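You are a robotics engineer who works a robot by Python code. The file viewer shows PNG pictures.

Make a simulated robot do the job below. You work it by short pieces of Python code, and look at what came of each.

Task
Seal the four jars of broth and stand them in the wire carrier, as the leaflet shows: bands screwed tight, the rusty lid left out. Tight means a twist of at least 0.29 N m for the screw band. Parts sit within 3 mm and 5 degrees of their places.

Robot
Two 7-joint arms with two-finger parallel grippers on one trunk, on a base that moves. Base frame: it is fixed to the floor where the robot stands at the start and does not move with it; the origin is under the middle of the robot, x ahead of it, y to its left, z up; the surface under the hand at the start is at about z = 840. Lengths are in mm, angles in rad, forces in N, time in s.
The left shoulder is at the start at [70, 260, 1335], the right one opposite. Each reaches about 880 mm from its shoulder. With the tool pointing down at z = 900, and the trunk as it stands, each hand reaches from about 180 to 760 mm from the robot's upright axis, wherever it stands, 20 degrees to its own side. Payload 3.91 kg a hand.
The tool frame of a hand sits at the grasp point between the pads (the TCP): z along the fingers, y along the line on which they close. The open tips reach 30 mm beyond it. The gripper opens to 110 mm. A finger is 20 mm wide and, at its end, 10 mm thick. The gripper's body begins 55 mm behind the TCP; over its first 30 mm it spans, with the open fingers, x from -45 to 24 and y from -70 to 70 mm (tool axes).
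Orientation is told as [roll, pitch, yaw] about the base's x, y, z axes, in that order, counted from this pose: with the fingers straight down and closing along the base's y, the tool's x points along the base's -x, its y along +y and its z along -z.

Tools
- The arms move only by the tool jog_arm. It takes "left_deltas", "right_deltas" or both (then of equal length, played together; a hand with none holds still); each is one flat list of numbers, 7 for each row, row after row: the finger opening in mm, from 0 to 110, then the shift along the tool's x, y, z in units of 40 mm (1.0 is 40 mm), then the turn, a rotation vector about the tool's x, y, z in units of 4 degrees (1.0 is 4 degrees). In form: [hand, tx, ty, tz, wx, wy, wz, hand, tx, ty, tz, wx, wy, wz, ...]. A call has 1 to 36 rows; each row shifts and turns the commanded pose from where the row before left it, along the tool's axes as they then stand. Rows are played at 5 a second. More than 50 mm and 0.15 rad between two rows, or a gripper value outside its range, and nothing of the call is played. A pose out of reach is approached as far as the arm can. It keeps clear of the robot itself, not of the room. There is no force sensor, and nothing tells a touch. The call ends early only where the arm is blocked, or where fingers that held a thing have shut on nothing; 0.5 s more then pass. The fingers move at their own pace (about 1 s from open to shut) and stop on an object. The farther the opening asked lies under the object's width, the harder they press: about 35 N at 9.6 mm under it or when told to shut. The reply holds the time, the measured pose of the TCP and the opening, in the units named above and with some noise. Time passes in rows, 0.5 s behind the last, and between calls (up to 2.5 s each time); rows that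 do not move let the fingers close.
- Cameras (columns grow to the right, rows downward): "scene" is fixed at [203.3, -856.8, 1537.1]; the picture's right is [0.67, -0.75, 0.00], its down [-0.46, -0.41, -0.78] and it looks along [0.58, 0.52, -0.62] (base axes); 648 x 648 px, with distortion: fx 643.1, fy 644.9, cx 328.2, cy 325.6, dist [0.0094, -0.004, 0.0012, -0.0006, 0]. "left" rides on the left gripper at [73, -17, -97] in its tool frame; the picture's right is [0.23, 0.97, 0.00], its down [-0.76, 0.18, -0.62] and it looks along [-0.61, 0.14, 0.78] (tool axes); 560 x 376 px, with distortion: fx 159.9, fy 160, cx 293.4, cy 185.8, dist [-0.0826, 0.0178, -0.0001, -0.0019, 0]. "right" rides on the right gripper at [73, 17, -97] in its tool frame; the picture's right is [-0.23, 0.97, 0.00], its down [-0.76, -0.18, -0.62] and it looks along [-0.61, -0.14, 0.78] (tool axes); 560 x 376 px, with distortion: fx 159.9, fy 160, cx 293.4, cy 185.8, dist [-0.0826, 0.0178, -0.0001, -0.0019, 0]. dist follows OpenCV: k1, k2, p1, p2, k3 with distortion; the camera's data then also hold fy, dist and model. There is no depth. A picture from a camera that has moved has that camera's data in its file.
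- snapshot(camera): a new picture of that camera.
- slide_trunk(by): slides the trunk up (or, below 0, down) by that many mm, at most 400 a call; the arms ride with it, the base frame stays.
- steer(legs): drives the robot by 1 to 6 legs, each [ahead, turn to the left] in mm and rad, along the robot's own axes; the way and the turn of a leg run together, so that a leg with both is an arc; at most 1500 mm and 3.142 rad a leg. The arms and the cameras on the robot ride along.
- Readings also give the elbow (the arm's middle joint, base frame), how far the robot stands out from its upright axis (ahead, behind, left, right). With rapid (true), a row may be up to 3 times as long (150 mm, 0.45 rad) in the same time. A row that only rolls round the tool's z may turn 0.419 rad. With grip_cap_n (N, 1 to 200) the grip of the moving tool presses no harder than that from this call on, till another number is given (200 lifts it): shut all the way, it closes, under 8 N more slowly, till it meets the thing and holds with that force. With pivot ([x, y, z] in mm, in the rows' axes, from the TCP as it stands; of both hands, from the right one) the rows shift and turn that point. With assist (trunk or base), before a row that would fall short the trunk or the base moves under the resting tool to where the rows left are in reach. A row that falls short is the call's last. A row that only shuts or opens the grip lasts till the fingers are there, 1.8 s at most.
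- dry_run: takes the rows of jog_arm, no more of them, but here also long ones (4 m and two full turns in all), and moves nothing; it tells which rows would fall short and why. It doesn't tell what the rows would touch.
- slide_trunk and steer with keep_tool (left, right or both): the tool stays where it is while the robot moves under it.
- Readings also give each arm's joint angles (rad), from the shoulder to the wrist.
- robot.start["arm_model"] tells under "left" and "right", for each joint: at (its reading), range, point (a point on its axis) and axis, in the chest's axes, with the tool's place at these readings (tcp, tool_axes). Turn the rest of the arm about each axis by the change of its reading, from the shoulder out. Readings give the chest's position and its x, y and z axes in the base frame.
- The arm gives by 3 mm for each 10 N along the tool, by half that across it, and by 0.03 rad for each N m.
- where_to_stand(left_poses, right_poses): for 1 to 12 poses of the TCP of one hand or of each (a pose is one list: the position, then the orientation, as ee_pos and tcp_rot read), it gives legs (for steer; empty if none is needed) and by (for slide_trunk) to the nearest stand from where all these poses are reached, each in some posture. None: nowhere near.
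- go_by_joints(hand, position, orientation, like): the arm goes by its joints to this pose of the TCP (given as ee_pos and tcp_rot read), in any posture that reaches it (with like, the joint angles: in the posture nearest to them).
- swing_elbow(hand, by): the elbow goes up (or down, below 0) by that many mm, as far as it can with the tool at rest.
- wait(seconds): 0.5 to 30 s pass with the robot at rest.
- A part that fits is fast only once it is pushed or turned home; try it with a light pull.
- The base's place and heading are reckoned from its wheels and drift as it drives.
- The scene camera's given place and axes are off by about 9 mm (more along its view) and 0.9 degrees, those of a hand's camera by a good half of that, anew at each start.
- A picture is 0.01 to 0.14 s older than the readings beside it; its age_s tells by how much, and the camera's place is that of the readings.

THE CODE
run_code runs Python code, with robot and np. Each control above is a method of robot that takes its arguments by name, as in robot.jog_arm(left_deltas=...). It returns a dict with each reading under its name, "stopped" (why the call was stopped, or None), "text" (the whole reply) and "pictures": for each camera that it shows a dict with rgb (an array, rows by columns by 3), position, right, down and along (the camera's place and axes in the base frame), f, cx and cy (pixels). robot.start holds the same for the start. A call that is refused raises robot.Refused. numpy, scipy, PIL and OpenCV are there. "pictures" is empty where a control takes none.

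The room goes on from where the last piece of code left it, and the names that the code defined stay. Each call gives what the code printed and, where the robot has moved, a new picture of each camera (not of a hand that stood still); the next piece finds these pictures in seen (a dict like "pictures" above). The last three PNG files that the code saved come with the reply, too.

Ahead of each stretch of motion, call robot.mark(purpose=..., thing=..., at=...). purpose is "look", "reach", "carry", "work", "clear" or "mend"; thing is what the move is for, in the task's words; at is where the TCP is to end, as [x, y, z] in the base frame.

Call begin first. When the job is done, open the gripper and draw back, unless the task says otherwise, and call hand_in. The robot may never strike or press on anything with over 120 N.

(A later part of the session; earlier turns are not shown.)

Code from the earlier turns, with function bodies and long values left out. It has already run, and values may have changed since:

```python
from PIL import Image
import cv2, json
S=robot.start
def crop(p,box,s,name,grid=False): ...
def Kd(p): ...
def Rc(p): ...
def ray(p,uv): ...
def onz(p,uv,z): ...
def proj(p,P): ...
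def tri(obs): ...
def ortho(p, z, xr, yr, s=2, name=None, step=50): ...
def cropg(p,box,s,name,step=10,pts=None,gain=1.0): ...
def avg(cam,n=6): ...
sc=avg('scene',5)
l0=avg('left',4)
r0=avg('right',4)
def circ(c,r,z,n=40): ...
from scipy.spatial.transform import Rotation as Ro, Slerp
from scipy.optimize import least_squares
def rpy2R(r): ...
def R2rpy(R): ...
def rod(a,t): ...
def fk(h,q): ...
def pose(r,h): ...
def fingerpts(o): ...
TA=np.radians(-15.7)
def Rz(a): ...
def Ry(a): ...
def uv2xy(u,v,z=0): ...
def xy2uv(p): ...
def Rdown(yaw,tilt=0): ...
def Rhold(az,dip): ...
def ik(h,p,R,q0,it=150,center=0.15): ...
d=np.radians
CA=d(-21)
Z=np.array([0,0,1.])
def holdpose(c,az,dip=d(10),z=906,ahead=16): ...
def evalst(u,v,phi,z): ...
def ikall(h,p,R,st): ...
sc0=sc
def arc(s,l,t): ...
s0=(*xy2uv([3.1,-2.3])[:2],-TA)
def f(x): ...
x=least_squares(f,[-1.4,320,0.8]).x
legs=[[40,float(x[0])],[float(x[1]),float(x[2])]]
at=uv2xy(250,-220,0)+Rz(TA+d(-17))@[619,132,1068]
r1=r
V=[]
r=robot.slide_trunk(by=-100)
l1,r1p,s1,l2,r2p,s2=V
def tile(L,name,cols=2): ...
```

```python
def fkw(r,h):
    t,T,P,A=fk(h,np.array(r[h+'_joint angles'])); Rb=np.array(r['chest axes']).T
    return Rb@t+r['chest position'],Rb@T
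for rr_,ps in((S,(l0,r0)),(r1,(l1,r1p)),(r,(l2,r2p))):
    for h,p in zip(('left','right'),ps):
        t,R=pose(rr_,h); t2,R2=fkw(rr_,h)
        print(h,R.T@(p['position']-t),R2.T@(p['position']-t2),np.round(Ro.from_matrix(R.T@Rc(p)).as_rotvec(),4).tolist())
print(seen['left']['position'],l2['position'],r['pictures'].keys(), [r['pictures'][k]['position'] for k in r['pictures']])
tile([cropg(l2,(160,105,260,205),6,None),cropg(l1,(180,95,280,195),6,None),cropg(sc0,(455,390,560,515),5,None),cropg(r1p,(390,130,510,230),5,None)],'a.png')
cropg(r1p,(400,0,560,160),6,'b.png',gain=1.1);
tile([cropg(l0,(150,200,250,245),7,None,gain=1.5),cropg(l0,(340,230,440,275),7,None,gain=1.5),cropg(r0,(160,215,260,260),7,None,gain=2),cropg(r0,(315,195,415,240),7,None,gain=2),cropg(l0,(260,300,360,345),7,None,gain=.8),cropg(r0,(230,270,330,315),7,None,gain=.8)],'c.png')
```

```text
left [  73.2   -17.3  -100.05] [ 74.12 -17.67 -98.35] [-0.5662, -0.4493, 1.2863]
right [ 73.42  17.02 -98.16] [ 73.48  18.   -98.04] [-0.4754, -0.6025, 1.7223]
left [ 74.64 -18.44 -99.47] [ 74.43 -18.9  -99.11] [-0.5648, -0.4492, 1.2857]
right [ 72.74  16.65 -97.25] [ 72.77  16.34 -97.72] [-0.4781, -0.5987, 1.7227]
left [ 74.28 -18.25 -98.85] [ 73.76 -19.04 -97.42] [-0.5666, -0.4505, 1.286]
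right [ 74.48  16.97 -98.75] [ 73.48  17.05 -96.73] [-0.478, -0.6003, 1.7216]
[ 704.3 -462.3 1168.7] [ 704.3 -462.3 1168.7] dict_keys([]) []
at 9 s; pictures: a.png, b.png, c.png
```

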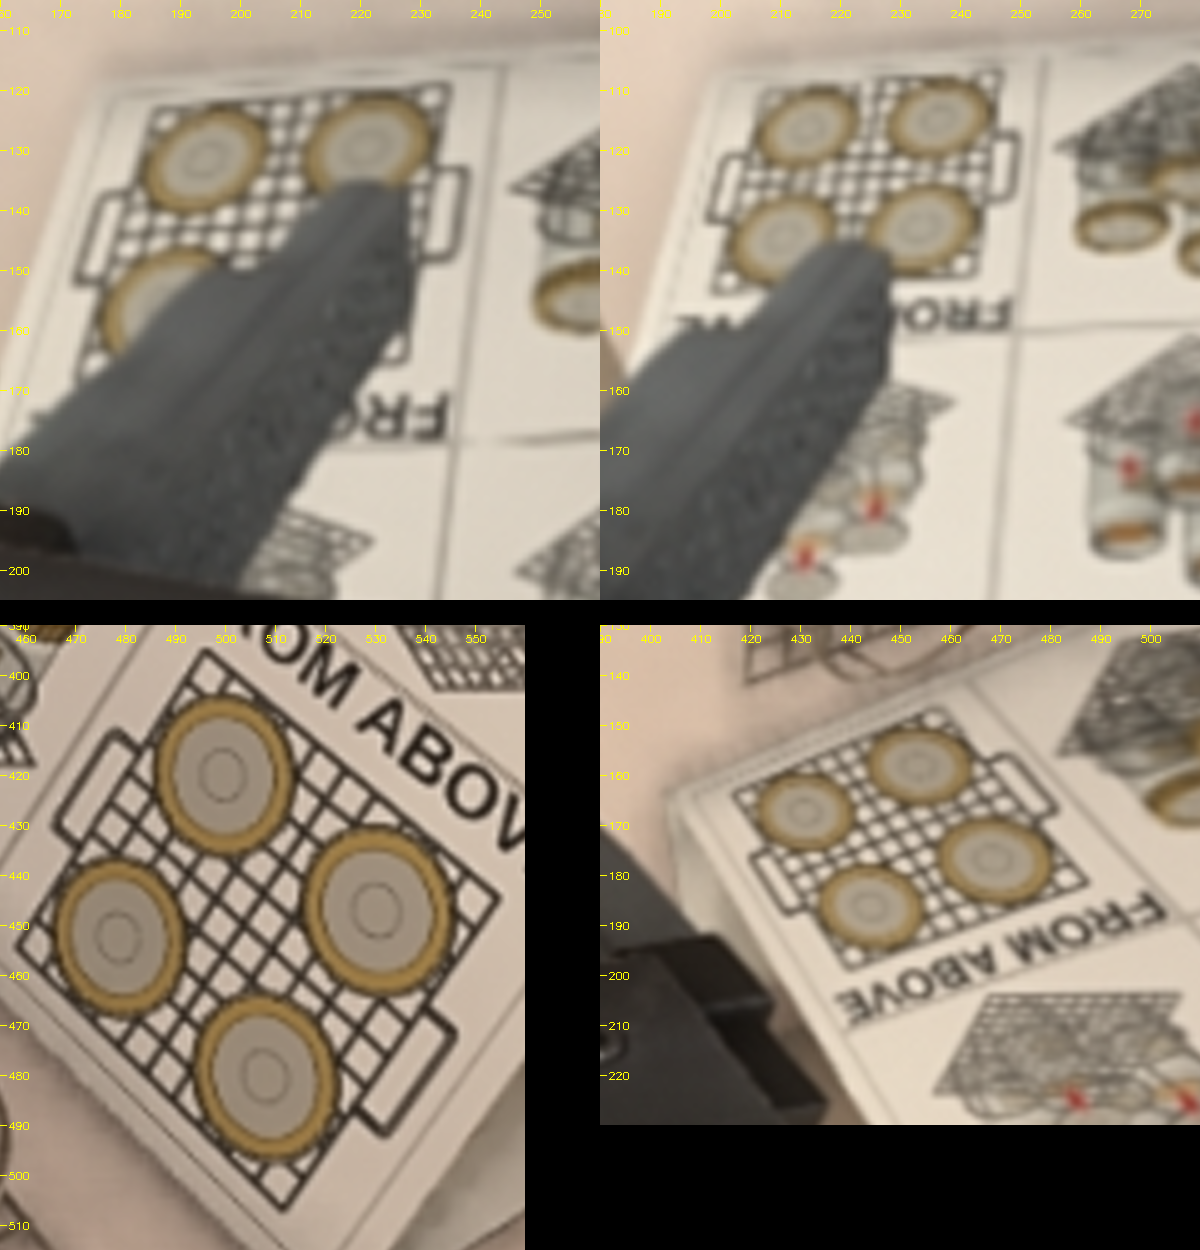

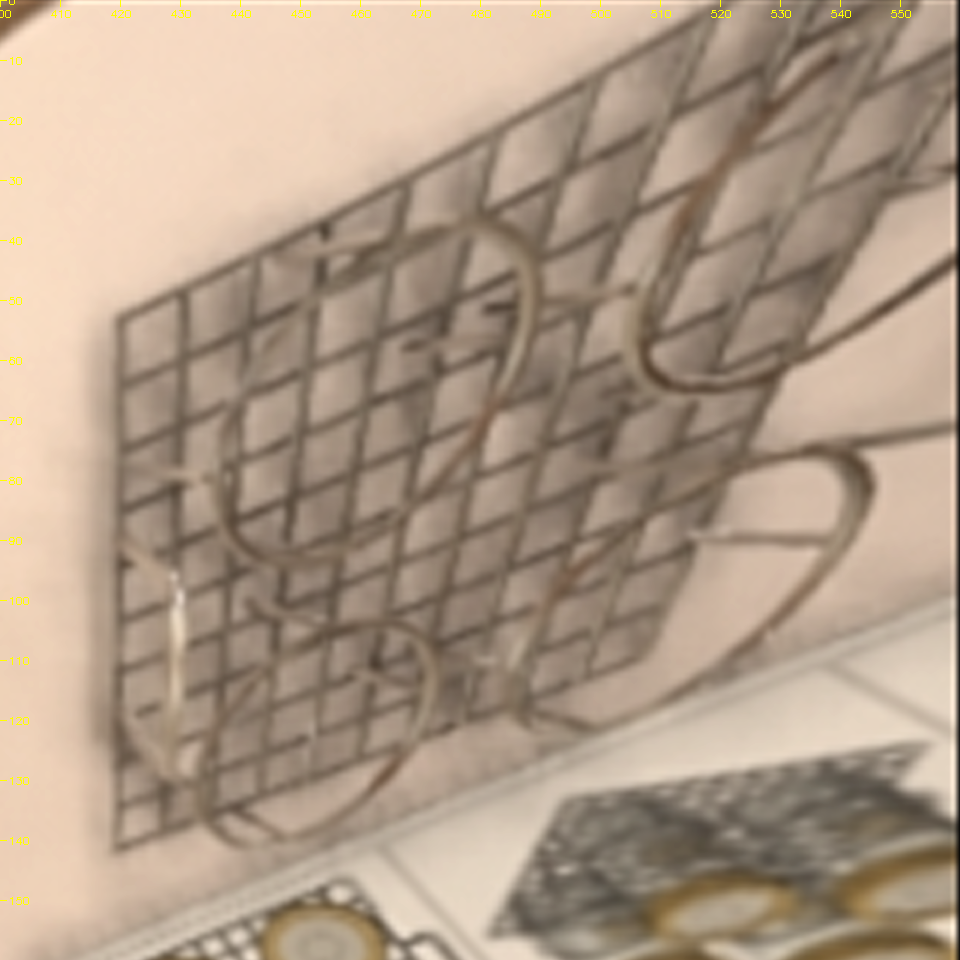

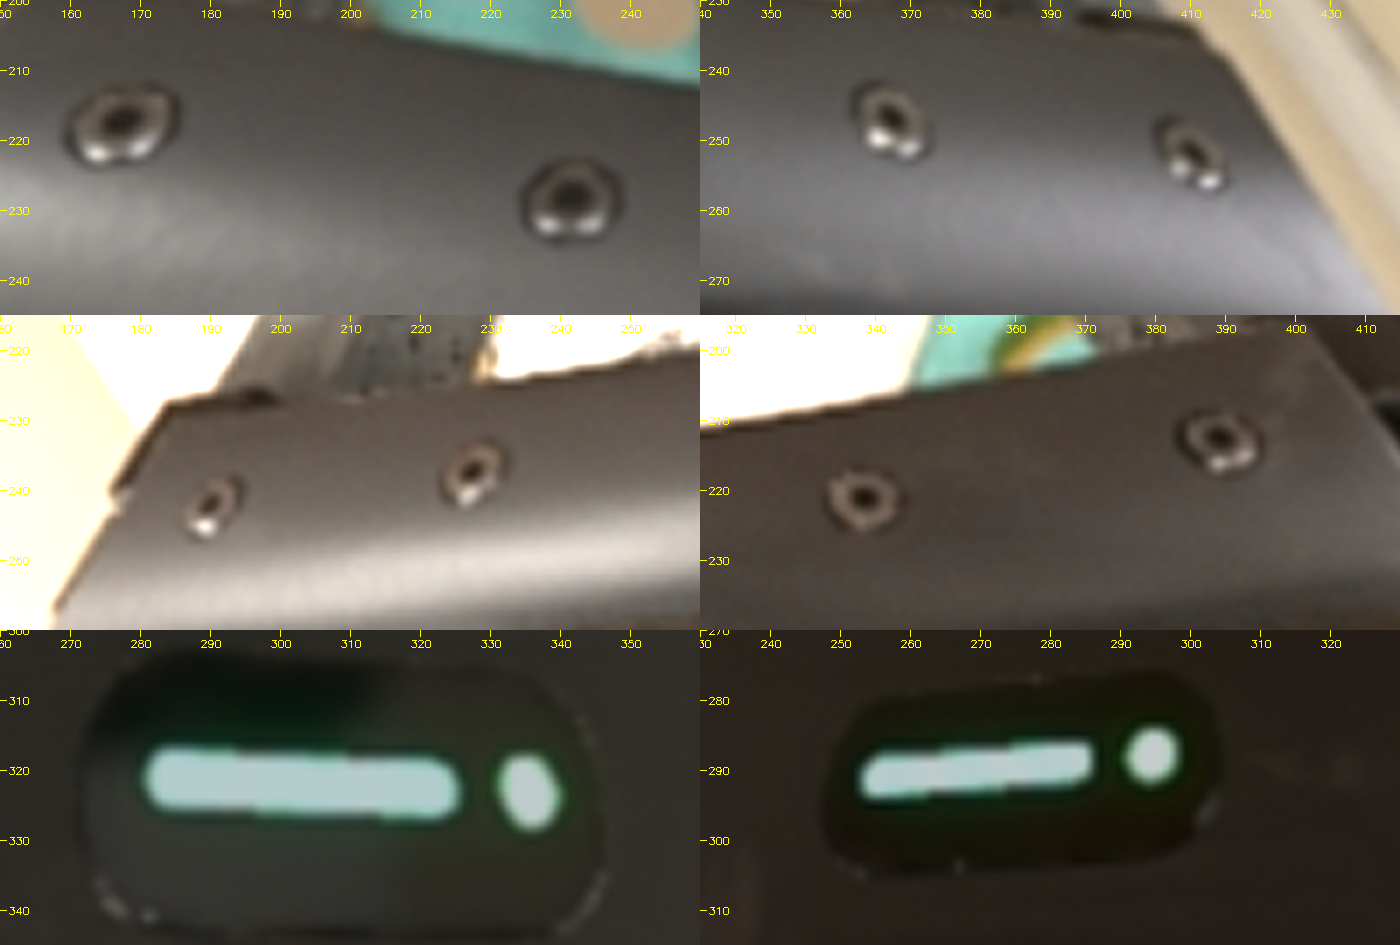

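```python
from scipy.ndimage import map_coordinates, gaussian_filter
from scipy.sparse import lil_matrix
MS={'left':[],'right':[]}
def addmount(r,h,p):
    t,R=pose(r,h); MS[h].append(np.r_[R.T@(p['position']-t),Ro.from_matrix(R.T@Rc(p)).as_rotvec()])
for rr_,ps in((S,(l0,r0)),(r1,(l1,r1p)),(r,(l2,r2p))):
    for h,p in zip(('left','right'),ps): addmount(rr_,h,p)
def mount(h):
    m=np.mean(MS[h],0); return m[:3],Ro.from_rotvec(m[3:]).as_matrix()
def toolof(p):
    mt,mR=mount(p['cam']); R=Rc(p)@mR.T; return p['position']-R@mt,R
PAR={};PRI={}
def par(n,v,s):
    PAR[n]=np.array(v,float).reshape(-1); PRI[n]=(PAR[n].copy(),np.broadcast_to(np.array(s,float),PAR[n].shape).copy())
for c in('left','right'): par(c,np.zeros(6),[6,6,8,.012,.012,.012])
par('scene',np.zeros(6),[12,12,20,.025,.025,.025]); par('odo',np.zeros(3),[10,10,.02])
VW={}
def addview(n,p,cam,start=False):
    p['cam']=cam;p['id']=n;p['start']=start;p['Rn']=Rc(p);VW[n]=p
    if 'rgbf' not in p: p['rgbf']=p['rgb'].astype(np.float32)
    if cam!='scene': par('v_'+n,np.zeros(6),[.5,.5,.5,.001,.001,.001])
    return p
def rv(w):
    n=np.linalg.norm(w); return np.eye(3) if n<1e-12 else rod(w/n,n)
class Rec(dict):
    def __getitem__(s,k): s.used.add(k); return dict.__getitem__(s,k)
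def campose(p,P=PAR,noise=True):
    c=P[p['cam']]; t=p['position']+p['Rn']@c[:3]; R=p['Rn']@rv(c[3:])
    if p['cam']!='scene' and noise:
        e=P['v_'+p['id']]; t=t+e[:3]; R=rv(e[3:])@R
        if p['start']:
            o=P['odo']; Q=Rz(o[2]); t=Q@t+[o[0],o[1],0]; R=Q@R
    return t,R
def prj(p,t,R,X):
    c=(np.array(X,float).reshape(-1,3)-t)@R
    x=c[:,0]/c[:,2]; y=c[:,1]/c[:,2]
    k1,k2,p1,p2,k3=p['dist']; r2=x*x+y*y; f=1+k1*r2+k2*r2**2
    return np.c_[p['f']*(x*f+2*p1*x*y+p2*(r2+2*x*x))+p['cx'],p['fy']*(y*f+p1*(r2+2*y*y)+2*p2*x*y)+p['cy']]
def cal(p):
    if isinstance(p,str): p=VW[p]
    t,R=campose(p); q=dict(p); q.update(position=t,right=R[:,0],down=R[:,1],along=R[:,2]); return q
OBS={}
def obs(key,v,fn,uv,nrm=None,sig=.5,own=False): OBS[(key,v)]=dict(v=VW[v],fn=fn,uv=np.array(uv,float).reshape(-1,2),n=nrm,sig=sig,own=own)
def resid(o,P):
    t,R=campose(o['v'],P,not o['own']); e=prj(o['v'],t,R,o['fn'](P))-o['uv']
    return (e.ravel() if o['n'] is None else (e*o['n']).sum(1))/o['sig']
def solve(free=None,it=6,keys=None):
    ol=[]
    for k,o in OBS.items():
        if keys is not None and k not in keys: continue
        P=Rec(PAR);P.used=set();resid(o,P); o['dep']=[n for n in P.used if free is None or n in free]
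        if o['dep']: ol.append(o)
    names=sorted({n for o in ol for n in o['dep']}); ix={};N=0
    for n in names: ix[n]=np.arange(N,N+len(PAR[n]));N+=len(PAR[n])
    for k in range(it):
        H=np.zeros((N,N));g=np.zeros(N)
        for n in names:
            m,s=PRI[n]; H[ix[n],ix[n]]+=1/s**2; g[ix[n]]+=(PAR[n]-m)/s**2
        for o in ol:
            e=resid(o,PAR); cols=[];I=[]
            for n in o['dep']:
                for j in range(len(PAR[n])):
                    PAR[n][j]+=1e-5; cols.append((resid(o,PAR)-e)/1e-5); PAR[n][j]-=1e-5; I.append(ix[n][j])
            Jm=np.array(cols).T; w=1/(1+(e/2)**2) if (k>0 or o['n'] is not None) else np.ones(len(e))
            if o['n'] is None: w=np.sqrt(w)
            H[np.ix_(I,I)]+=Jm.T@(Jm*w[:,None]); g[I]+=Jm.T@(w*e)
        dx=-np.linalg.solve(H,g)
        for n in names: PAR[n]+=dx[ix[n]]
    C=np.sqrt(np.diag(np.linalg.inv(H))); SD.update({n:C[ix[n]] for n in names})
SD={}
def show(*ns):
    for n in ns: print(n,np.round(PAR[n],4 if n in('left','right','scene','odo','car') else 2).tolist(),'+-',np.round(SD.get(n,0),3 if n in('left','right','scene','odo','car') else 1).tolist())
def rep(f=lambda k:True): print({k[0]+'@'+k[1]:round(float(np.sqrt(np.mean(resid(o,PAR)**2))*o['sig']),2) for k,o in OBS.items() if f(k)})
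addview('l0',l0,'left',True);addview('r0',r0,'right',True);addview('l1',l1,'left');addview('l2',l2,'left');addview('r1',r1p,'right');addview('r2',r2p,'right');addview('s0',sc0,'scene');addview('s1',s1,'scene');addview('s2',s2,'scene')
def intool(v,f):
    def g(P):
        t,R=TOOL[v]; return np.array(f(P),float).reshape(-1,3)@R.T+t
    return g
TOOL={}
def retool():
    for n,p in VW.items():
        if p['cam']!='scene': TOOL[n]=toolof(p)
retool()
par('fw',[10],[.5])
tips=lambda P:[[P['fw'][0],-55,30],[-P['fw'][0],-55,30],[P['fw'][0],55,30],[-P['fw'][0],55,30]]
obs('tips','l2',intool('l2',tips),[(228.7,136.6),(228.3,157.7),(353,164.3),(344.2,181)],own=True,sig=.3)
obs('tips','r2',intool('r2',tips),[(236,167.7),(243.7,182.6),(349.2,143.8),(349.8,162.8)],own=True,sig=.3)
par('scr',[24,28,48,-58],20); par('led',[24,8,-85,-9,5],20)
scr=lambda P:[[P['scr'][0],y,P['scr'][3]] for y in(-P['scr'][2],-P['scr'][1],P['scr'][1],P['scr'][2])]+[P['led'][:3],P['led'][[0,3,2]],P['led'][[0,4,2]]]
obs('scr','l2',intool('l2',scr),[(167.5,217.4),(231.6,228),(367,246.8),(410,251.8),(335.5,323),(280.8,321),(325.6,322.8)],own=True,sig=.3)
obs('scr','r2',intool('r2',scr),[(190.3,241.9),(227.5,237.3),(338.5,221),(389.4,212.6),(294.6,287.8),(253,290.9),(286,288.4)],own=True,sig=.3)
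def point(n,o,sig=.4):
    X,_=tri([(cal(v),uv) for v,uv in o.items()]); par(n,X,100)
    for v,uv in o.items(): obs(n,v,lambda P,n=n:P[n],uv,sig=sig)
point('fa_bl',dict(s0=(478.6,452.4),l2=(221.6,129.6),l1=(236.5,114.7),r1=(454,158.2),r2=(494.6,183)))
point('fa_br',dict(s0=(508,480),l2=(194.5,131.7),l1=(214.8,116.3),r1=(431,167.4),r2=(463.5,193.5)))
point('fa_tl',dict(s0=(499.4,419.8),l1=(233.8,132.8),r1=(468.8,177),r2=(519.4,209)))
point('fa_tr',dict(s0=(530.6,447),l1=(210.6,134.9),r1=(444,186.3),r2=(482.4,219)))
point('fa_c1',dict(s0=(458.2,454.2),l2=(235,118.8),l1=(247,106.7),r1=(457.5,146.7),r2=(499.3,168)),.6)
point('fa_c2',dict(s0=(511.6,506.6),l2=(185.3,123),r1=(416.8,163.3),r2=(444.6,188.2)),.6)
point('fa_c3',dict(s0=(496.3,394.8),l2=(227.5,165.2),l1=(242.5,140.7),r1=(487.3,181.6),r2=(553.5,217.4)),.6)
par('car',[630,-545,843,CA,18.7],[50,50,50,.2,3])
def carpt(P,abz):
    c=P['car']; return np.array(abz,float).reshape(-1,3)@Rz(c[3]).T+c[:3]
def grid(ij): return lambda P:carpt(P,np.c_[np.array(ij)*P['car'][4],np.zeros(len(ij))])
obs('grid','s0',grid([(-5,5),(-5,-5),(5,-5),(5,5)]),[(274,468),(338.2,584.5),(469.5,520.5),(391.3,422.5)])
obs('grid','r0',grid([(-5,5),(-5,-5)]),[(267.5,148.5),(189.5,140.3)])
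obs('grid','r1',grid([(-5,-5),(5,-5),(5,5),(-5,-4),(-5,-1),(-5,0)]),[(419.8,53),(419.2,141.7),(507,109.7),(430.5,48.5),(467.5,30.5),(482.3,23)])
obs('grid','r2',grid([(-5,-5),(5,-5),(-5,-4),(-5,-3)]),[(470.3,47),(450.2,162),(490.2,37.3),(513,25.5)])
obs('grid','l2',grid([(5,5),(5,0),(2,3),(0,4),(3,-3),(0,-4),(-1,4)]),[(288.7,95),(237.5,94),(266.7,57.8),(277.7,29),(202,70.3),(179.2,26.3),(277.5,12.2)])
obs('grid','l1',grid([(2,3),(0,4),(3,-3),(0,-4),(-2,4)]),[(273,58.8),(281.7,37.5),(223.2,67.8),(208.7,35.5),(281.3,12.2)])
solve(); show('left','right','scene','odo','car','scr','led','fw'); rep()
```

```text
left [1.2702, 1.0205, 7.4704, -0.0022, 0.0064, -0.0077] +- [0.29, 0.482, 0.291, 0.003, 0.002, 0.001]
right [0.7783, 2.1166, -7.3444, 0.0151, 0.0018, 0.0009] +- [0.29, 0.5, 0.31, 0.003, 0.002, 0.001]
scene [0.3041, -0.079, 15.2034, 0.0003, -0.0039, -0.0125] +- [4.798, 4.835, 1.936, 0.006, 0.005, 0.003]
odo [3.3538, 3.5356, 0.0036] +- [4.034, 4.313, 0.007]
car [634.4237, -540.9593, 838.9576, -0.3564, 18.5743] +- [0.815, 0.655, 0.94, 0.002, 0.043]
scr [22.19, 24.99, 45.53, -62.49] +- [0.6, 0.3, 0.5, 0.5]
led [23.31, 6.5, -86.4, -7.26, 3.83] +- [0.7, 0.1, 0.3, 0.1, 0.1]
fw [9.8] +- [0.1]
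{'tips@l2': 0.21, 'tips@r2': 0.24, 'scr@l2': 0.13, 'scr@r2': 0.14, 'fa_bl@s0': 0.19, 'fa_bl@l2': 0.15, 'fa_bl@l1': 0.08, 'fa_bl@r1': 0.18, 'fa_bl@r2': 0.14, 'fa_br@s0': 0.18, 'fa_br@l2': 0.13, 'fa_br@l1': 0.19, 'fa_br@r1': 0.07, 'fa_br@r2': 0.05, 'fa_tl@s0': 0.09, 'fa_tl@l1': 0.13, 'fa_tl@r1': 0.14, 'fa_tl@r2': 0.11, 'fa_tr@s0': 0.05, 'fa_tr@l1': 0.14, 'fa_tr@r1': 0.11, 'fa_tr@r2': 0.12, 'fa_c1@s0': 0.12, 'fa_c1@l2': 0.29, 'fa_c1@l1': 0.16, 'fa_c1@r1': 0.21, 'fa_c1@r2': 0.18, 'fa_c2@s0': 0.25, 'fa_c2@l2': 0.16, 'fa_c2@r1': 0.29, 'fa_c2@r2': 0.2, 'fa_c3@s0': 0.14, 'fa_c3@l2': 0.08, 'fa_c3@l1': 0.01, 'fa_c3@r1': 0.09, 'fa_c3@r2': 0.11, 'grid@s0': 0.3, 'grid@r0': 0.07, 'grid@r1': 0.37, 'grid@r2': 0.35, 'grid@l2': 0.28, 'grid@l1': 0.19}
at 9 s; pictures: none, as the robot has not moved
```

```python
def chan(p,kind):
    k='_'+kind
    if k not in p:
        a=p['rgbf']
        p[k]={'gray':a.mean(2),'rg':a[...,0]-a[...,1],'rb':a[...,0]-a[...,2],'r':a[...,0]}[kind] if kind!='rgb' else a
    return p[k]
def detect(key,v,fn,ts,kind='rgb',mode='edge',w=2.5,thr=4,sig=.5,mask=None,sign=0,own=False,add=True):
    # fn(P,ts)->3D pts ; normal = left of travel direction in the picture
    p=VW[v]; t,R=campose(p,PAR,not own); ts=np.array(ts,float)
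    X=fn(PAR,ts); uv=prj(p,t,R,X); tg=prj(p,t,R,fn(PAR,ts+1e-3))-uv; tg/=np.linalg.norm(tg,axis=1)[:,None]; n=np.c_[-tg[:,1],tg[:,0]]
    H,W=p['rgb'].shape[:2]; c=(X-t)@R
    ok=(uv[:,0]>3)&(uv[:,0]<W-4)&(uv[:,1]>3)&(uv[:,1]<H-4)&(c[:,2]>0)&(np.hypot(c[:,0],c[:,1])<2.3*c[:,2])
    if mask is not None: ok&=mask(uv)
    ss=np.arange(-w-1.5,w+1.51,.125); im=chan(p,kind); im=im if im.ndim==3 else im[...,None]
    Q=uv[:,None,:]+ss[None,:,None]*n[:,None,:]
    prof=np.mean([np.stack([map_coordinates(im[...,j],[Q[...,1]+k*tg[:,1:2],Q[...,0]+k*tg[:,0:1]],order=1,mode='nearest') for j in range(im.shape[2])],-1) for k in(-.7,0,.7)],0)
    from scipy.ndimage import gaussian_filter1d as g1
    if mode=='edge':
        g=g1(prof,4,axis=1,order=1)*8; s=np.linalg.norm(g,axis=2) if sign==0 else sign*g[...,0]
    else:
        g=(g1(prof,3,axis=1)-g1(prof,12,axis=1))[...,0]; s=np.abs(g) if sign==0 else sign*g
    s=s[:,12:-12]; i=s.argmax(1); ok&=(s.max(1)>thr)&(i>0)&(i<s.shape[1]-1)
    U=uv+ss[12:-12][i][:,None]*n
    if add:
        if ok.sum()>=4: obs(key,v,lambda P,T=ts[ok]:fn(P,T),U[ok],n[ok],sig*max(1,np.sqrt(ok.sum()/16)),own)
        else: OBS.pop((key,v),None)
    return U[ok]
def cfn(cn,rn,ri,zn,zi): return lambda P,T:np.c_[P[cn][0]+P[rn][ri]*np.cos(T),P[cn][1]+P[rn][ri]*np.sin(T),np.full(len(T),P[zn][zi])]
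ALL=np.linspace(0,2*np.pi,48,endpoint=False)
def gripmask(v,op,pad=3):
    p=VW[v]; t,R=campose(p,PAR,False); tt,TR=toolof(p); m=np.zeros(p['rgb'].shape[:2],np.uint8)
    def box(xs,ys,zs):
        X=np.array([[x,y,z] for x in np.linspace(*xs,4) for y in np.linspace(*ys,9) for z in np.linspace(*zs,4)])@TR.T+tt
        cv2.fillConvexPoly(m,cv2.convexHull(np.round(prj(p,t,R,X)).astype(np.int32)),1)
    for s in(-1,1):
        box((-10,10),(s*op/2,s*(op/2+10)),(-50,30)); box((-11.5,11.5),(s*op/2,s*(op/2+15)),(-50,8)); box((-13,13),(s*op/2,s*(op/2+16)),(-70,-40))
    box((-22,22),(-58,58),(-72,-55))
    m[270:,130:470]=1
    m=cv2.dilate(m,np.ones((2*pad+1,)*2,np.uint8))
    return lambda uv: m[np.clip(uv[:,1].round().astype(int),0,m.shape[0]-1),np.clip(uv[:,0].round().astype(int),0,m.shape[1]-1)]==0
def far(v,c,half=np.pi/2,n=24,near=False):
    t,_=campose(VW[v]); a=np.arctan2(c[1]-t[1],c[0]-t[0])+(np.pi if near else 0); return a+np.linspace(-half,half,n)
def drawobs(v,box,s,name=None,gain=1.3,extra=None,step=10):
    p=VW[v]; A=[];B=[]
    for k,o in OBS.items():
        if k[1]==v: t,R=campose(p,PAR,not o['own']); A.append(o['uv']); B.append(prj(p,t,R,o['fn'](PAR)))
    L=[np.vstack(B),np.vstack(A)] if A else [np.zeros((0,2))]*2
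    return cropg(p,box,s,name,gain=gain,step=step,pts=L+([proj(cal(v),e) for e in extra] if extra else []))
cs=cal('s2')
par('lid',[32,864,862],[5,15,15]); par('band',[37,28,865,848],[5,5,15,15])
for i,uv in enumerate([(325,292.3),(300.4,269),(278,248),(257.8,229.3),(239,211.5)]): par(f'L{i+1}',onz(cs,uv,864)[:2],30)
for i,uv in enumerate([(267.5,308.7),(239.8,278),(215,250.7),(193,227.3)]): par(f'B{i+1}',onz(cs,uv,865)[:2],30)
cen=lambda cn,zn,zi:(lambda P:np.r_[P[cn],P[zn][zi]])
for n,o in {'L1':dict(s2=(325,292.3),l2=(438.5,134)),'L2':dict(s2=(300.4,269),l2=(479,133.7)),'L3':dict(s2=(278,248),l0=(216.5,191),l2=(523.5,131.5)),'L5':dict(s2=(239,211.5),l0=(264,209))}.items():
    for v,uv in o.items(): obs('tmp'+n,v,cen(n,'lid',1),uv,sig=1)
solve(); print(PAR['lid'])
for k in [k for k in OBS if k[0].startswith('tmp')]: OBS.pop(k)
cs=cal('s2'); zl=PAR['lid'][1]; PAR['lid'][2]=zl-1.5; PAR['band'][2:]=[zl+1,zl-16]
PAR['L4'][:]=onz(cs,(257.8,229.3),zl)[:2]
for i,uv in enumerate([(267.5,308.7),(239.8,278),(215,250.7),(193,227.3)]): PAR[f'B{i+1}'][:]=onz(cs,uv,zl+1)[:2]
def det_tray(v,m,lids=(1,2,3,4,5),bands=(1,2,3,4),w=2):
    for i in lids:
        n=f'L{i}'; detect(n,v,cfn(n,'lid',0,'lid',1),far(v,PAR[n]),'rg',sign=-1,w=w,mask=m)
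        detect(n+'n',v,cfn(n,'lid',0,'lid',2),far(v,PAR[n],near=True),'rg',sign=-1,w=w,mask=m)
    for i in bands:
        n=f'B{i}'; detect(n,v,cfn(n,'band',0,'band',2),ALL,'rg',sign=-1,w=w,mask=m); detect(n+'i',v,cfn(n,'band',1,'band',2),ALL,'rg',sign=1,w=w,mask=m)
par('ring',[50,38,36],[3,4,10])
SL=dict(FL=(-1,1),FR=(-1,-1),BL=(1,1),BR=(1,-1))
def ringfn(k): return lambda P,T:carpt(P,np.c_[SL[k][0]*P['ring'][0]+P['ring'][1]*np.cos(T),SL[k][1]*P['ring'][0]+P['ring'][1]*np.sin(T),np.full(len(T),P['ring'][2])])
for it in range(3):
    for v in('s2','l0','l1','l2'): det_tray(v,gripmask(v,110) if v[0]=='l' else None)
    for k in SL:
        detect('ring'+k,'s2',ringfn(k),ALL,'gray','ridge',sign=-1,w=2.5 if it==0 else 1.5,thr=5)
    for k in('BL','BR'):
        for v in('l1','l2'): detect('ring'+k,v,ringfn(k),ALL,'gray','ridge',sign=1,w=2.5 if it==0 else 1.5,thr=5)
    solve(it=3)
show('left','right','scene','odo','car','ring','lid','band','L1','L2','L4','L5','B1','B2','B3','B4'); rep(lambda k:k[0][0] in 'LBr')
drawobs('s2',(165,195,355,335),6,'a.png'); drawobs('l2',(150,0,560,170),3.4,'b.png'); drawobs('s2',(265,392,480,595),5,'c.png');
```

```text
[ 32.   863.57 862.  ]
left [1.8914, 0.3891, 7.2288, -0.007, 0.0017, -0.0087] +- [0.185, 0.271, 0.289, 0.002, 0.001, 0.001]
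right [0.5253, 1.4911, -7.3611, 0.0114, 0.0023, 0.0031] +- [0.244, 0.315, 0.311, 0.002, 0.001, 0.001]
scene [-1.5286, 1.3035, 14.4164, 0.0025, -0.0003, -0.013] +- [1.423, 1.365, 1.261, 0.001, 0.002, 0.002]
odo [2.6285, 1.5605, 0.0043] +- [1.218, 1.807, 0.002]
car [635.0986, -542.1421, 839.6309, -0.3577, 18.5624] +- [0.512, 0.451, 0.783, 0.002, 0.039]
ring [49.99, 37.87, 38.46] +- [0.1, 0.1, 0.4]
lid [32.2, 863.62, 862.86] +- [0.1, 0.9, 0.9]
band [36.92, 27.31, 861.44, 848.0] +- [0.1, 0.1, 0.8, 15.0]
L1 [905.15, -218.81] +- [0.9, 0.8]
L2 [929.06, -134.24] +- [1.0, 0.9]
L4 [976.33, 34.83] +- [1.2, 1.3]
L5 [999.88, 119.08] +- [1.3, 1.5]
B1 [802.75, -177.99] +- [0.8, 0.8]
B2 [832.47, -72.33] +- [0.9, 1.0]
B3 [862.02, 33.28] +- [1.0, 1.2]
B4 [891.68, 138.59] +- [1.2, 1.4]
{'L1@s2': 0.09, 'L1n@s2': 0.31, 'L2@s2': 0.1, 'L2n@s2': 0.21, 'L3@s2': 0.19, 'L3n@s2': 0.38, 'L4@s2': 0.1, 'L4n@s2': 0.26, 'L5@s2': 0.52, 'L5n@s2': 0.3, 'B1@s2': 0.18, 'B1i@s2': 0.19, 'B2@s2': 0.21, 'B2i@s2': 0.1, 'B3@s2': 0.25, 'B3i@s2': 0.17, 'B4@s2': 0.25, 'B4i@s2': 0.26, 'L1@l0': 0.1, 'L1n@l0': 0.12, 'L3@l0': 0.2, 'L3n@l0': 0.23, 'L4@l0': 0.16, 'L4n@l0': 0.16, 'L5@l0': 0.1, 'L5n@l0': 0.15, 'B1@l0': 0.43, 'B1i@l0': 0.53, 'B3@l0': 0.52, 'B3i@l0': 0.64, 'B4@l0': 0.61, 'B4i@l0': 0.71, 'L1@l1': 0.08, 'L1n@l1': 0.11, 'L2@l1': 0.18, 'L2n@l1': 0.13, 'L3@l1': 0.19, 'L3n@l1': 0.17, 'L4@l1': 0.18, 'L4n@l1': 0.16, 'L5@l1': 0.22, 'L5n@l1': 0.22, 'B1@l1': 0.2, 'B1i@l1': 0.17, 'B2@l1': 0.23, 'B2i@l1': 0.32, 'B3@l1': 0.25, 'B3i@l1': 0.24, 'L1@l2': 0.1, 'L1n@l2': 0.12, 'L2@l2': 0.09, 'L2n@l2': 0.13, 'L3@l2': 0.22, 'L3n@l2': 0.4, 'L4n@l2': 0.21, 'B1@l2': 0.26, 'B1i@l2': 0.46, 'B2@l2': 0.3, 'B2i@l2': 0.36, 'ringFL@s2': 0.36, 'ringFR@s2': 0.31, 'ringBL@s2': 0.27, 'ringBR@s2': 0.34, 'ringBL@l1': 0.17, 'ringBL@l2': 0.18, 'ringBR@l1':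 0.27, 'ringBR@l2': 0.21}
at 9 s; pictures: a.png, b.png, c.png
```

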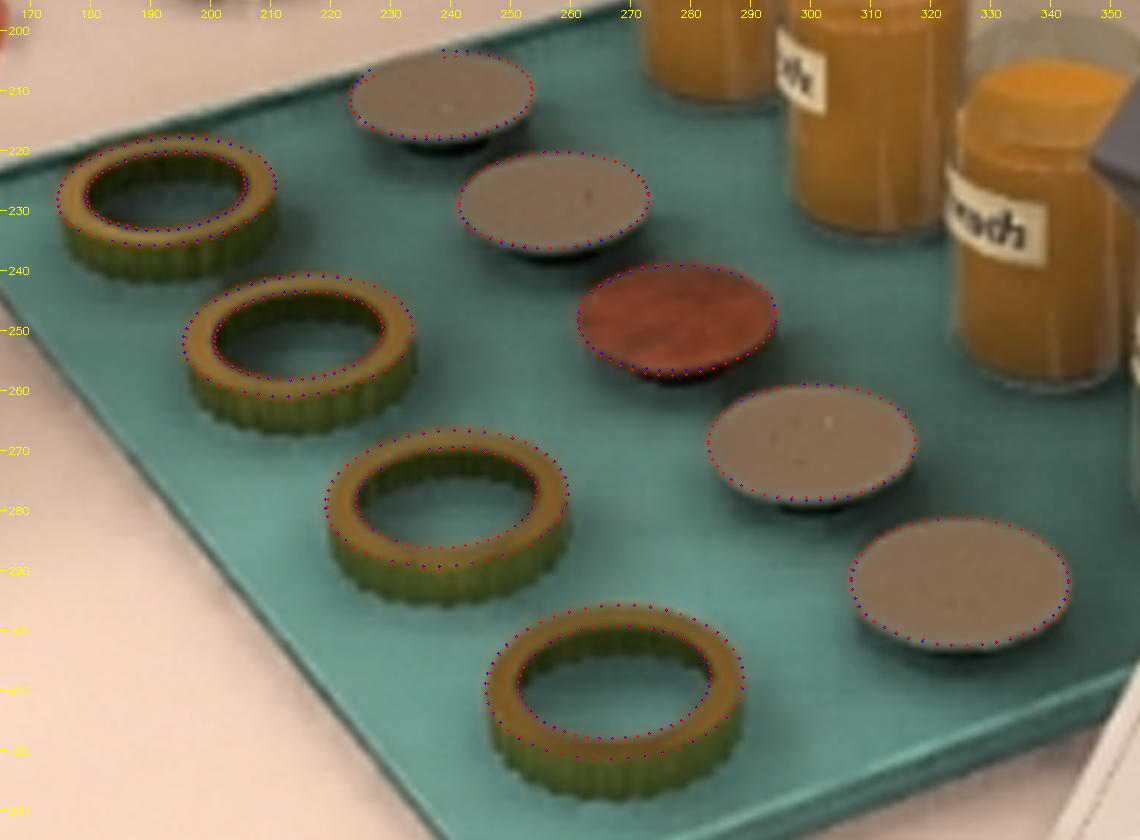

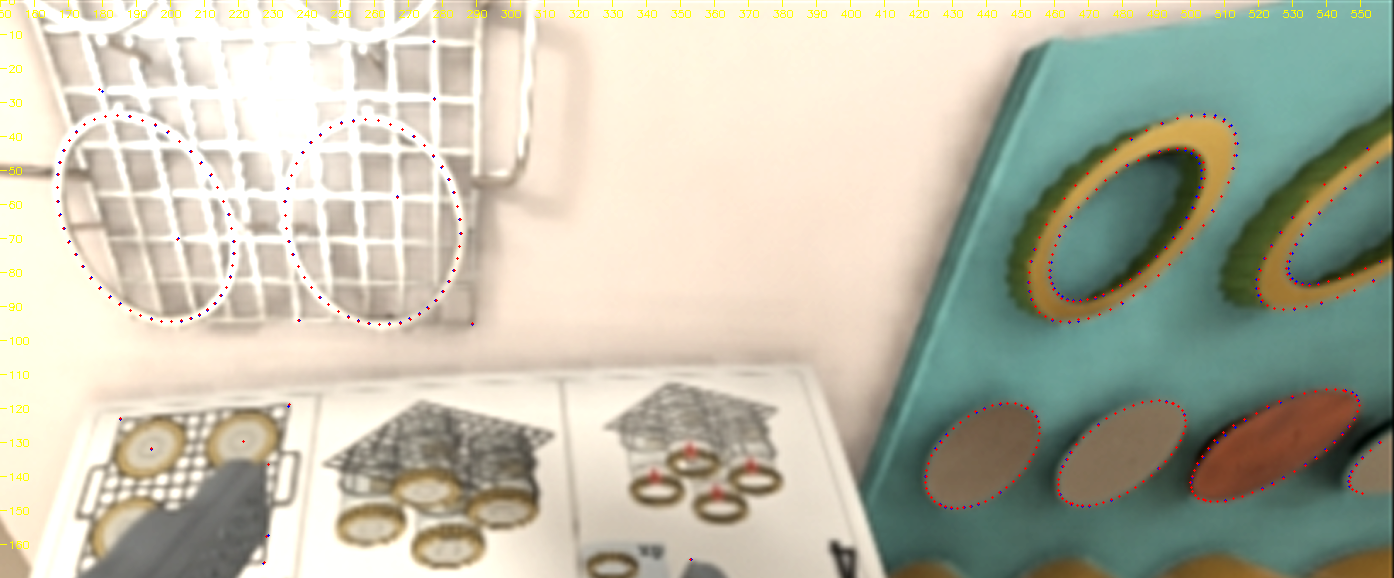

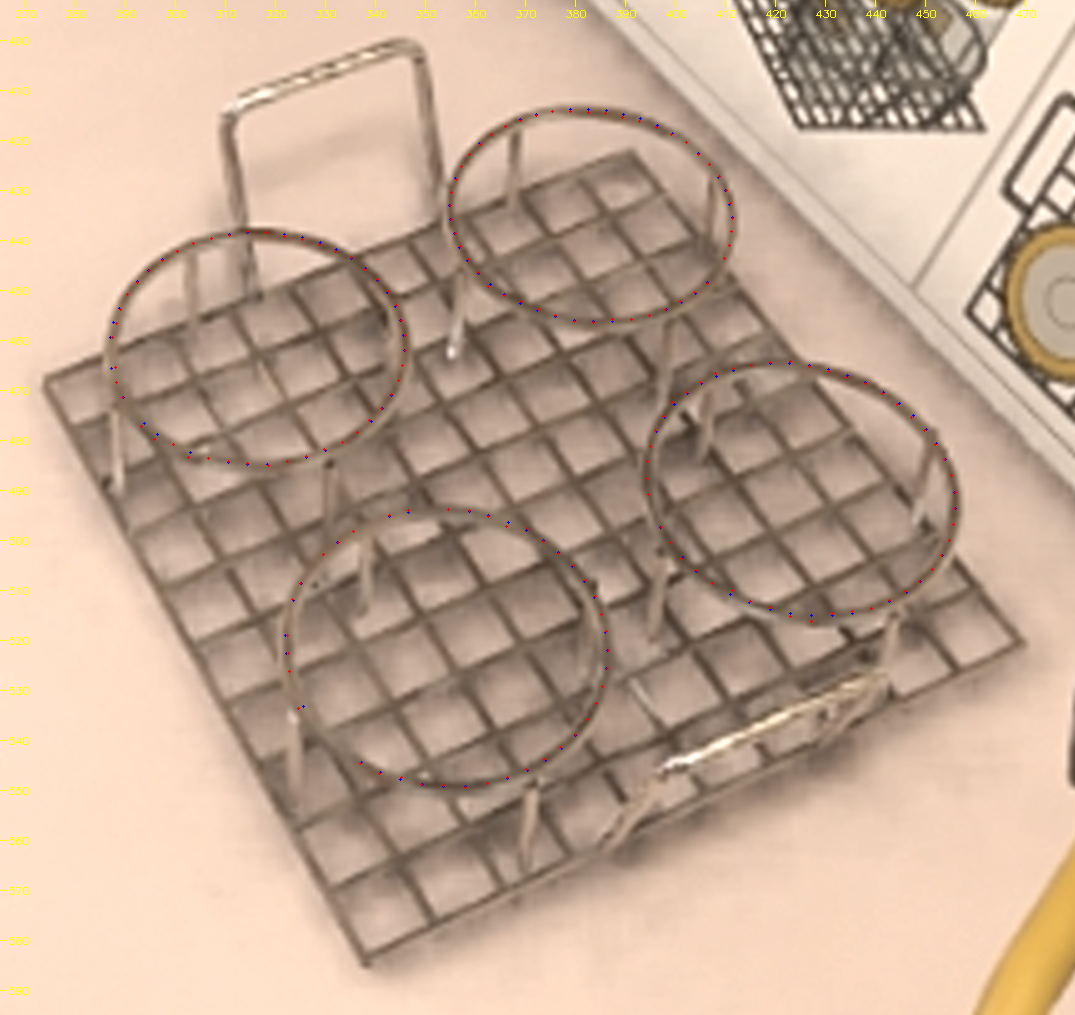

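```python
cs=cal('s0')
PAR['band'][3]=846
for it in range(2):
    for i in(1,2,3,4):
        n=f'B{i}'; detect(n+'b','s2',cfn(n,'band',0,'band',3),far('s2',PAR[n],1.2,near=True),'rgb',w=2)
    solve(['band'],3)
show('band')
point('hL1',dict(s0=(310.3,414),l1=(302.7,12),r0=(271.5,186)),1); point('hL2',dict(s0=(348,399.5),l1=(301,55),l2=(303.5,53)),1)
point('hR2',dict(s0=(442,527.5),l1=(179.3,52.3),l2=(137.5,48.5),r0=(183,194.5)),1)
def incar(X): c=PAR['car']; return (np.array(X)-[c[0],c[1],0])@Rz(c[3])
for n in('hL1','hL2','hR2'): print(n,incar(PAR[n]))
print('tray top',tri([(cs,(251.3,346.5)),(cal('l2'),(459.5,11.3))]),tri([(cs,(252,351.5)),(cal('l2'),(451.3,15))]))
zt=PAR['band'][3]
par('jar',[33,31,zt,zt+101],[3,3,.5,10])
for i,uv in enumerate([(372,277),(340,250.5),(311.3,226.5),(285.5,205.5)]): par(f'J{i+1}',onz(cs,uv,zt)[:2],30)
def silfn(v,cn,ri,side):
    t,_=campose(VW[v])
    def f(P,T):
        c=P[cn][:2]; dd=c-t[:2]; r_=P['jar'][ri]; a=np.arctan2(dd[1],dd[0])+side*(np.pi/2+np.arcsin(r_/np.linalg.norm(dd)))
        return np.c_[np.full(len(T),c[0]+r_*np.cos(a)),np.full(len(T),c[1]+r_*np.sin(a)),T]
    return f
for it in range(3):
    for i in(1,2,3,4):
        n=f'J{i}'; m=(lambda uv:uv[:,0]<360+(294-uv[:,1])*.52-2)
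        detect(n+'t','s0',cfn(n,'jar',1,'jar',3),far('s0',PAR[n]),'rg',sign=1,thr=1.5,w=2,mask=m)
        if i>1: detect(n+'b','s0',cfn(n,'jar',0,'jar',2),far('s0',PAR[n],1.0,near=True)[:18],'gray',sign=1,w=1.5,thr=1.5,mask=m,sig=1)
        for v in('l1','l2'):
            if i>1: detect(n+'t',v,cfn(n,'jar',1,'jar',3),far(v,PAR[n],1.3),'rg',sign=1,thr=1.5,w=2.5)
    solve(['jar','J1','J2','J3','J4'],3)
show('jar','J1','J2','J3','J4')
drawobs('s0',(260,145,400,295),7,'a.png'); drawobs('l1',(370,110,560,200),7,'b.png',gain=1.5); drawobs('l2',(400,150,560,230),8,'c.png',gain=1.5);
```

```text
band [36.91, 27.31, 861.44, 846.39] +- [0.1, 0.1, 0.1, 0.2]
hL1 [-27.99 111.83 897.26]
hL2 [ 30.42 113.12 895.98]
hR2 [  29.62 -112.34  895.  ]
tray top (array([ 723.57, -222.27,  850.28]), [array([-0.1, -0.1]), array([-0.3,  0.2])]) (array([ 724.05, -222.91,  839.22]), [array([0.1, 0.1]), array([ 0.2, -0.1])])
jar [29.28, 31.08, 846.61, 950.29] +- [1.3, 0.4, 0.5, 0.7]
J1 [1015.57, -236.44] +- [1.1, 0.9]
J2 [1045.12, -130.89] +- [1.1, 1.0]
J3 [1074.5, -24.85] +- [1.1, 1.1]
J4 [1103.71, 81.34] +- [1.1, 1.3]
at 9 s; pictures: a.png, b.png, c.png
```

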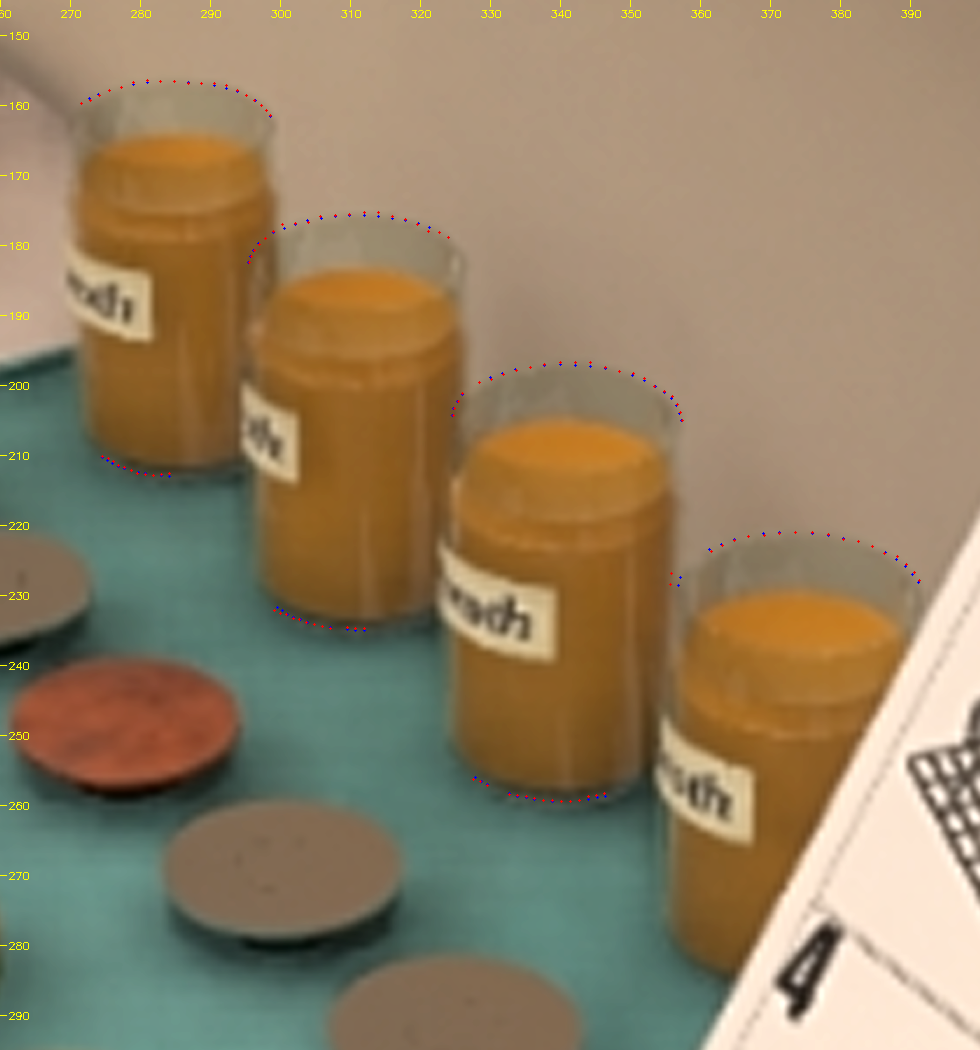

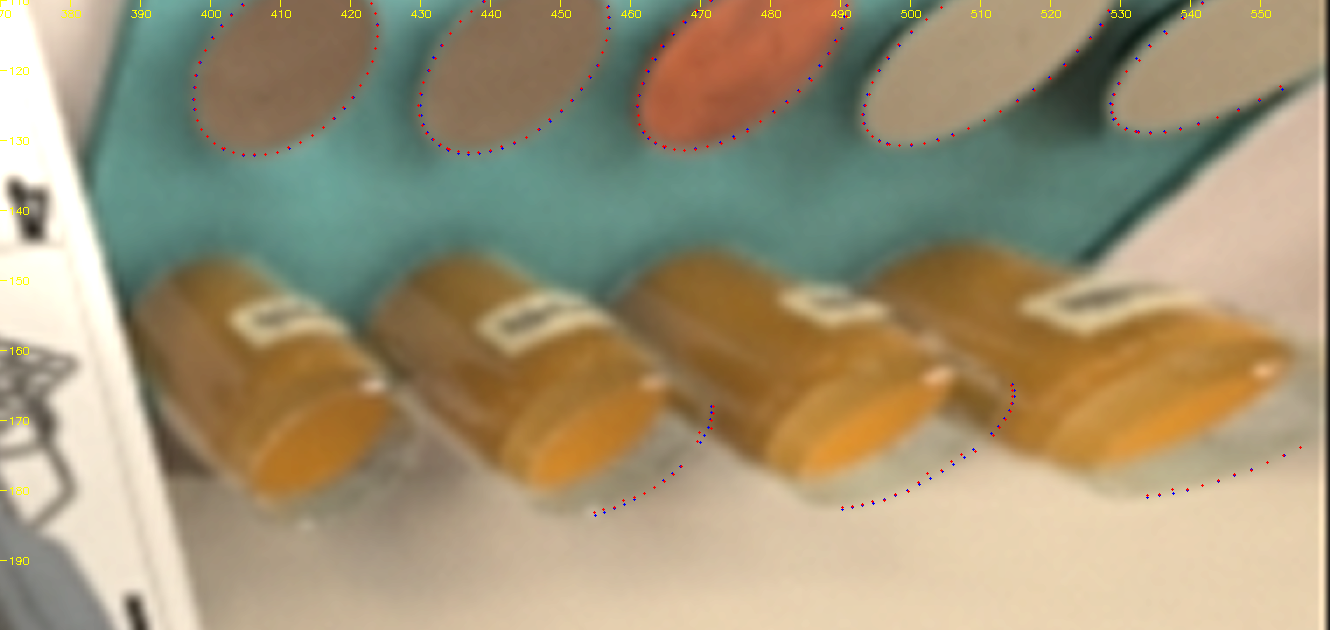

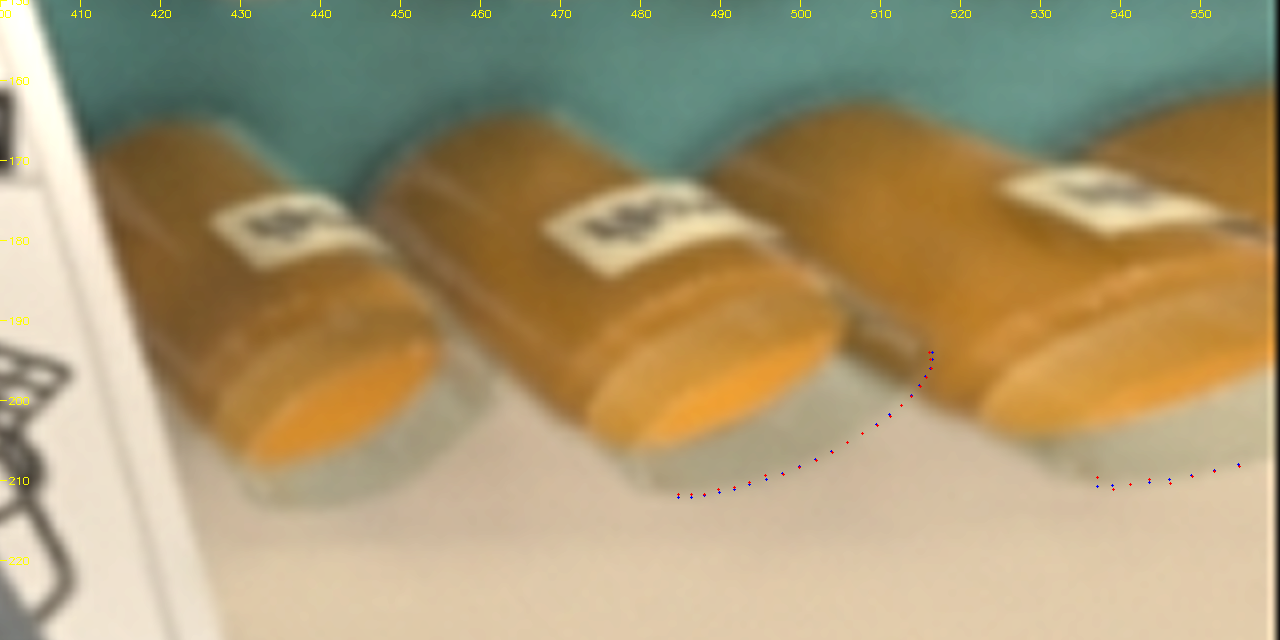

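```python
LAST={'r':r}; OP={'left':110.,'right':110.}; CMD={}
def now(h):
    p=robot.snapshot(camera=h)['pictures'][h]; p['cam']=h; return toolof(p)
def track(start,wps,op0,blend=.8):
    # wps: dict(p,R,v mm/s,w rad/s,op,T); piecewise linear in time, then smoothed
    P=[start[0]];Rs=[start[1]];T=[0];O=[]
    for w in wps:
        p=np.array(w.get('p',P[-1]),float);R=w.get('R',Rs[-1])
        a=np.linalg.norm(Ro.from_matrix(Rs[-1].T@R).as_rotvec())
        T.append(T[-1]+max(np.linalg.norm(p-P[-1])/w.get('v',220),a/w.get('w',.68),w.get('T',0),1e-3));P.append(p);Rs.append(R);O.append(w.get('op',O[-1] if O else op0))
    n=int(np.ceil((T[-1]+blend)/.2-1e-6)); T=np.array(T)*(n*.2-blend)/T[-1]; P=np.array(P)
    sl=Slerp(T,Ro.from_matrix(np.array(Rs))); k=np.linspace(-blend,0,21); wt=np.hanning(23)[1:-1]; wt/=wt.sum(); out=[]
    for i in range(1,n+1):
        tt=np.clip(i*.2+k,0,T[-1]); p=np.array([np.interp(tt,T,P[:,j])@wt for j in range(3)])
        out.append((p,sl(tt).mean(wt).as_matrix(),O[int(np.clip(np.searchsorted(T,i*.2-blend/2)-1,0,len(O)-1))]))
    return out
def torows(start,tr):
    p,R=start; rows=[]
    for q,Q,o in tr:
        rows.append([float(o),*(R.T@(q-p)/40),*(Ro.from_matrix(R.T@Q).as_rotvec()/d(4))]); p,R=q,Q
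    return np.array(rows)
def brief(r):
    print('t',r['time_s'],'stopped',r['stopped'],'chest z',r['chest position'][2])
    for h in('left','right'): print(' ',h,r[h+'_ee_pos'],r[h+'_tcp_rot'],'op',r[h+'_opening'],'q',r[h+'_joint angles'])
    ex=[l for l in r['text'].split('\n') if l.split(':')[0] not in r]
    if ex: print(ex)
def play(rows,dry=False,**kw):
    n=max(len(v) for v in rows.values())
    for h in rows:
        if len(rows[h])<n: rows[h]=np.vstack([rows[h]]+[[rows[h][-1,0],0,0,0,0,0,0]]*(n-len(rows[h])))
    if dry:
        print(n,'rows'); 
        if n>36: print('only first 36')
        x=robot.dry_run(**{h+'_deltas':v[:36].ravel().tolist() for h,v in rows.items()}); print(x['text']); return x
    for i in range(0,n,36):
        r=robot.jog_arm(**{h+'_deltas':v[i:i+36].ravel().tolist() for h,v in rows.items()},**kw); LAST['r']=r
        for h,v in rows.items(): OP[h]=v[i:i+36][-1,0]
        if r['stopped']: break
    brief(r); return r
def move(left=None,right=None,blend=.8,dry=False,start=None,**kw):
    rows={};end={}
    for h,w in(('left',left),('right',right)):
        if w:
            st=(start or {}).get(h) or now(h); tr=track(st,w,OP[h],blend); rows[h]=torows(st,tr); end[h]=tr[-1]
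    r=play(rows,dry,**({} if dry else kw))
    if not dry:
        for h in end:
            t,R=now(h); print('  err',h,t-end[h][0],np.round(Ro.from_matrix(R@end[h][1].T).as_rotvec(),4).tolist(),'reading-cam',R.T@(r[h+'_ee_pos']-t))
    return r
def look(n,cam,k=3,mnt=False):
    p=addview(n,avg(cam,k),cam)
    if cam!='scene':
        p['op']=LAST['r'][cam+'_opening']
        if mnt: addmount(LAST['r'],cam,p); retool()
        TOOL[n]=toolof(p)
    return p
def P3(n,z): return np.r_[PAR[n][:2],z]
def jarpose(c,yaw,tilt,back=12):
    R=Rdown(yaw,tilt); return c-R[:,2]*back,R
g,Rg=jarpose(P3('J1',915),TA,d(30))
pre=g-Rg[:,2]*70
W=[dict(p=uv2xy(900,-20,1030),R=Rdown(TA-d(4),d(22)),op=88),dict(p=pre,R=Rg,v=170)]
x=move(left=W,dry=True)
for i,(yw,tl) in enumerate([(0,30),(8,30),(18,30),(25,35)]):
    g_,R_=jarpose(P3(f'J{i+1}',915),TA+d(yw),d(tl)); st=now('left')
    print(i+1,robot.dry_run(left_deltas=torows(st,[(W[0]['p'],W[0]['R'],88),(g_-R_[:,2]*70,R_,88),(g_,R_,88),(g_+Z*40,R_,88)]).ravel().tolist())['text'])
```

```text
14 rows
every row is in reach
1 every row is in reach
2 every row is in reach
3 every row is in reach
4 every row is in reach
at 9 s; pictures: scene
```

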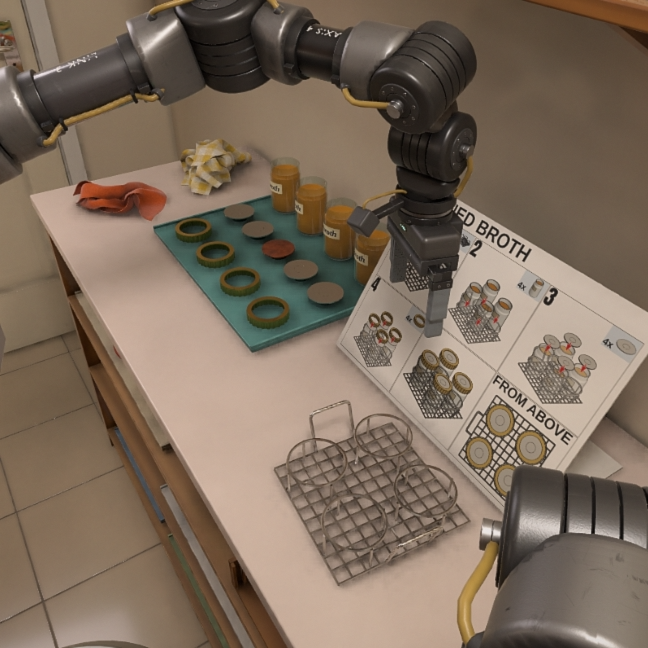

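```python
print(xy2uv(onz(cal('s0'),(337,346),839)))
robot.mark(purpose='reach',thing='first jar of broth',at=g.tolist())
r=move(left=W)
l3=look('l3','left',mnt=True); s3=look('s3','scene')
jm=lambda n:[circ(PAR[n],31,950),circ(PAR[n],33,847)]
drawobs('l3',(150,40,450,240),4.5,'a.png',gain=1.5,extra=[np.vstack(jm('J1')+jm('J2')),circ(PAR['L1'],32.2,863.6)]);
```

```text
[883.94 -79.02 839.  ]
t 12.0 stopped None chest z 1234.7
  left [976.3, -225.3, 986.1] [0.003, -0.52, -0.275] op 87.8 q [1.796, 0.885, -2.021, 1.522, -0.983, -0.255, 2.464]
  right [427.5, -835.4, 988.5] [0.0, -0.002, -0.561] op 109.7 q [1.749, 0.831, -1.782, 1.82, -1.466, 0.098, 2.553]
  err left [ 3.41 -2.12 -0.68] [0.0041, 0.0044, -0.0034] reading-cam [ 2.81  1.21 -2.49]
at 12 s; pictures: scene, left, a.png
```

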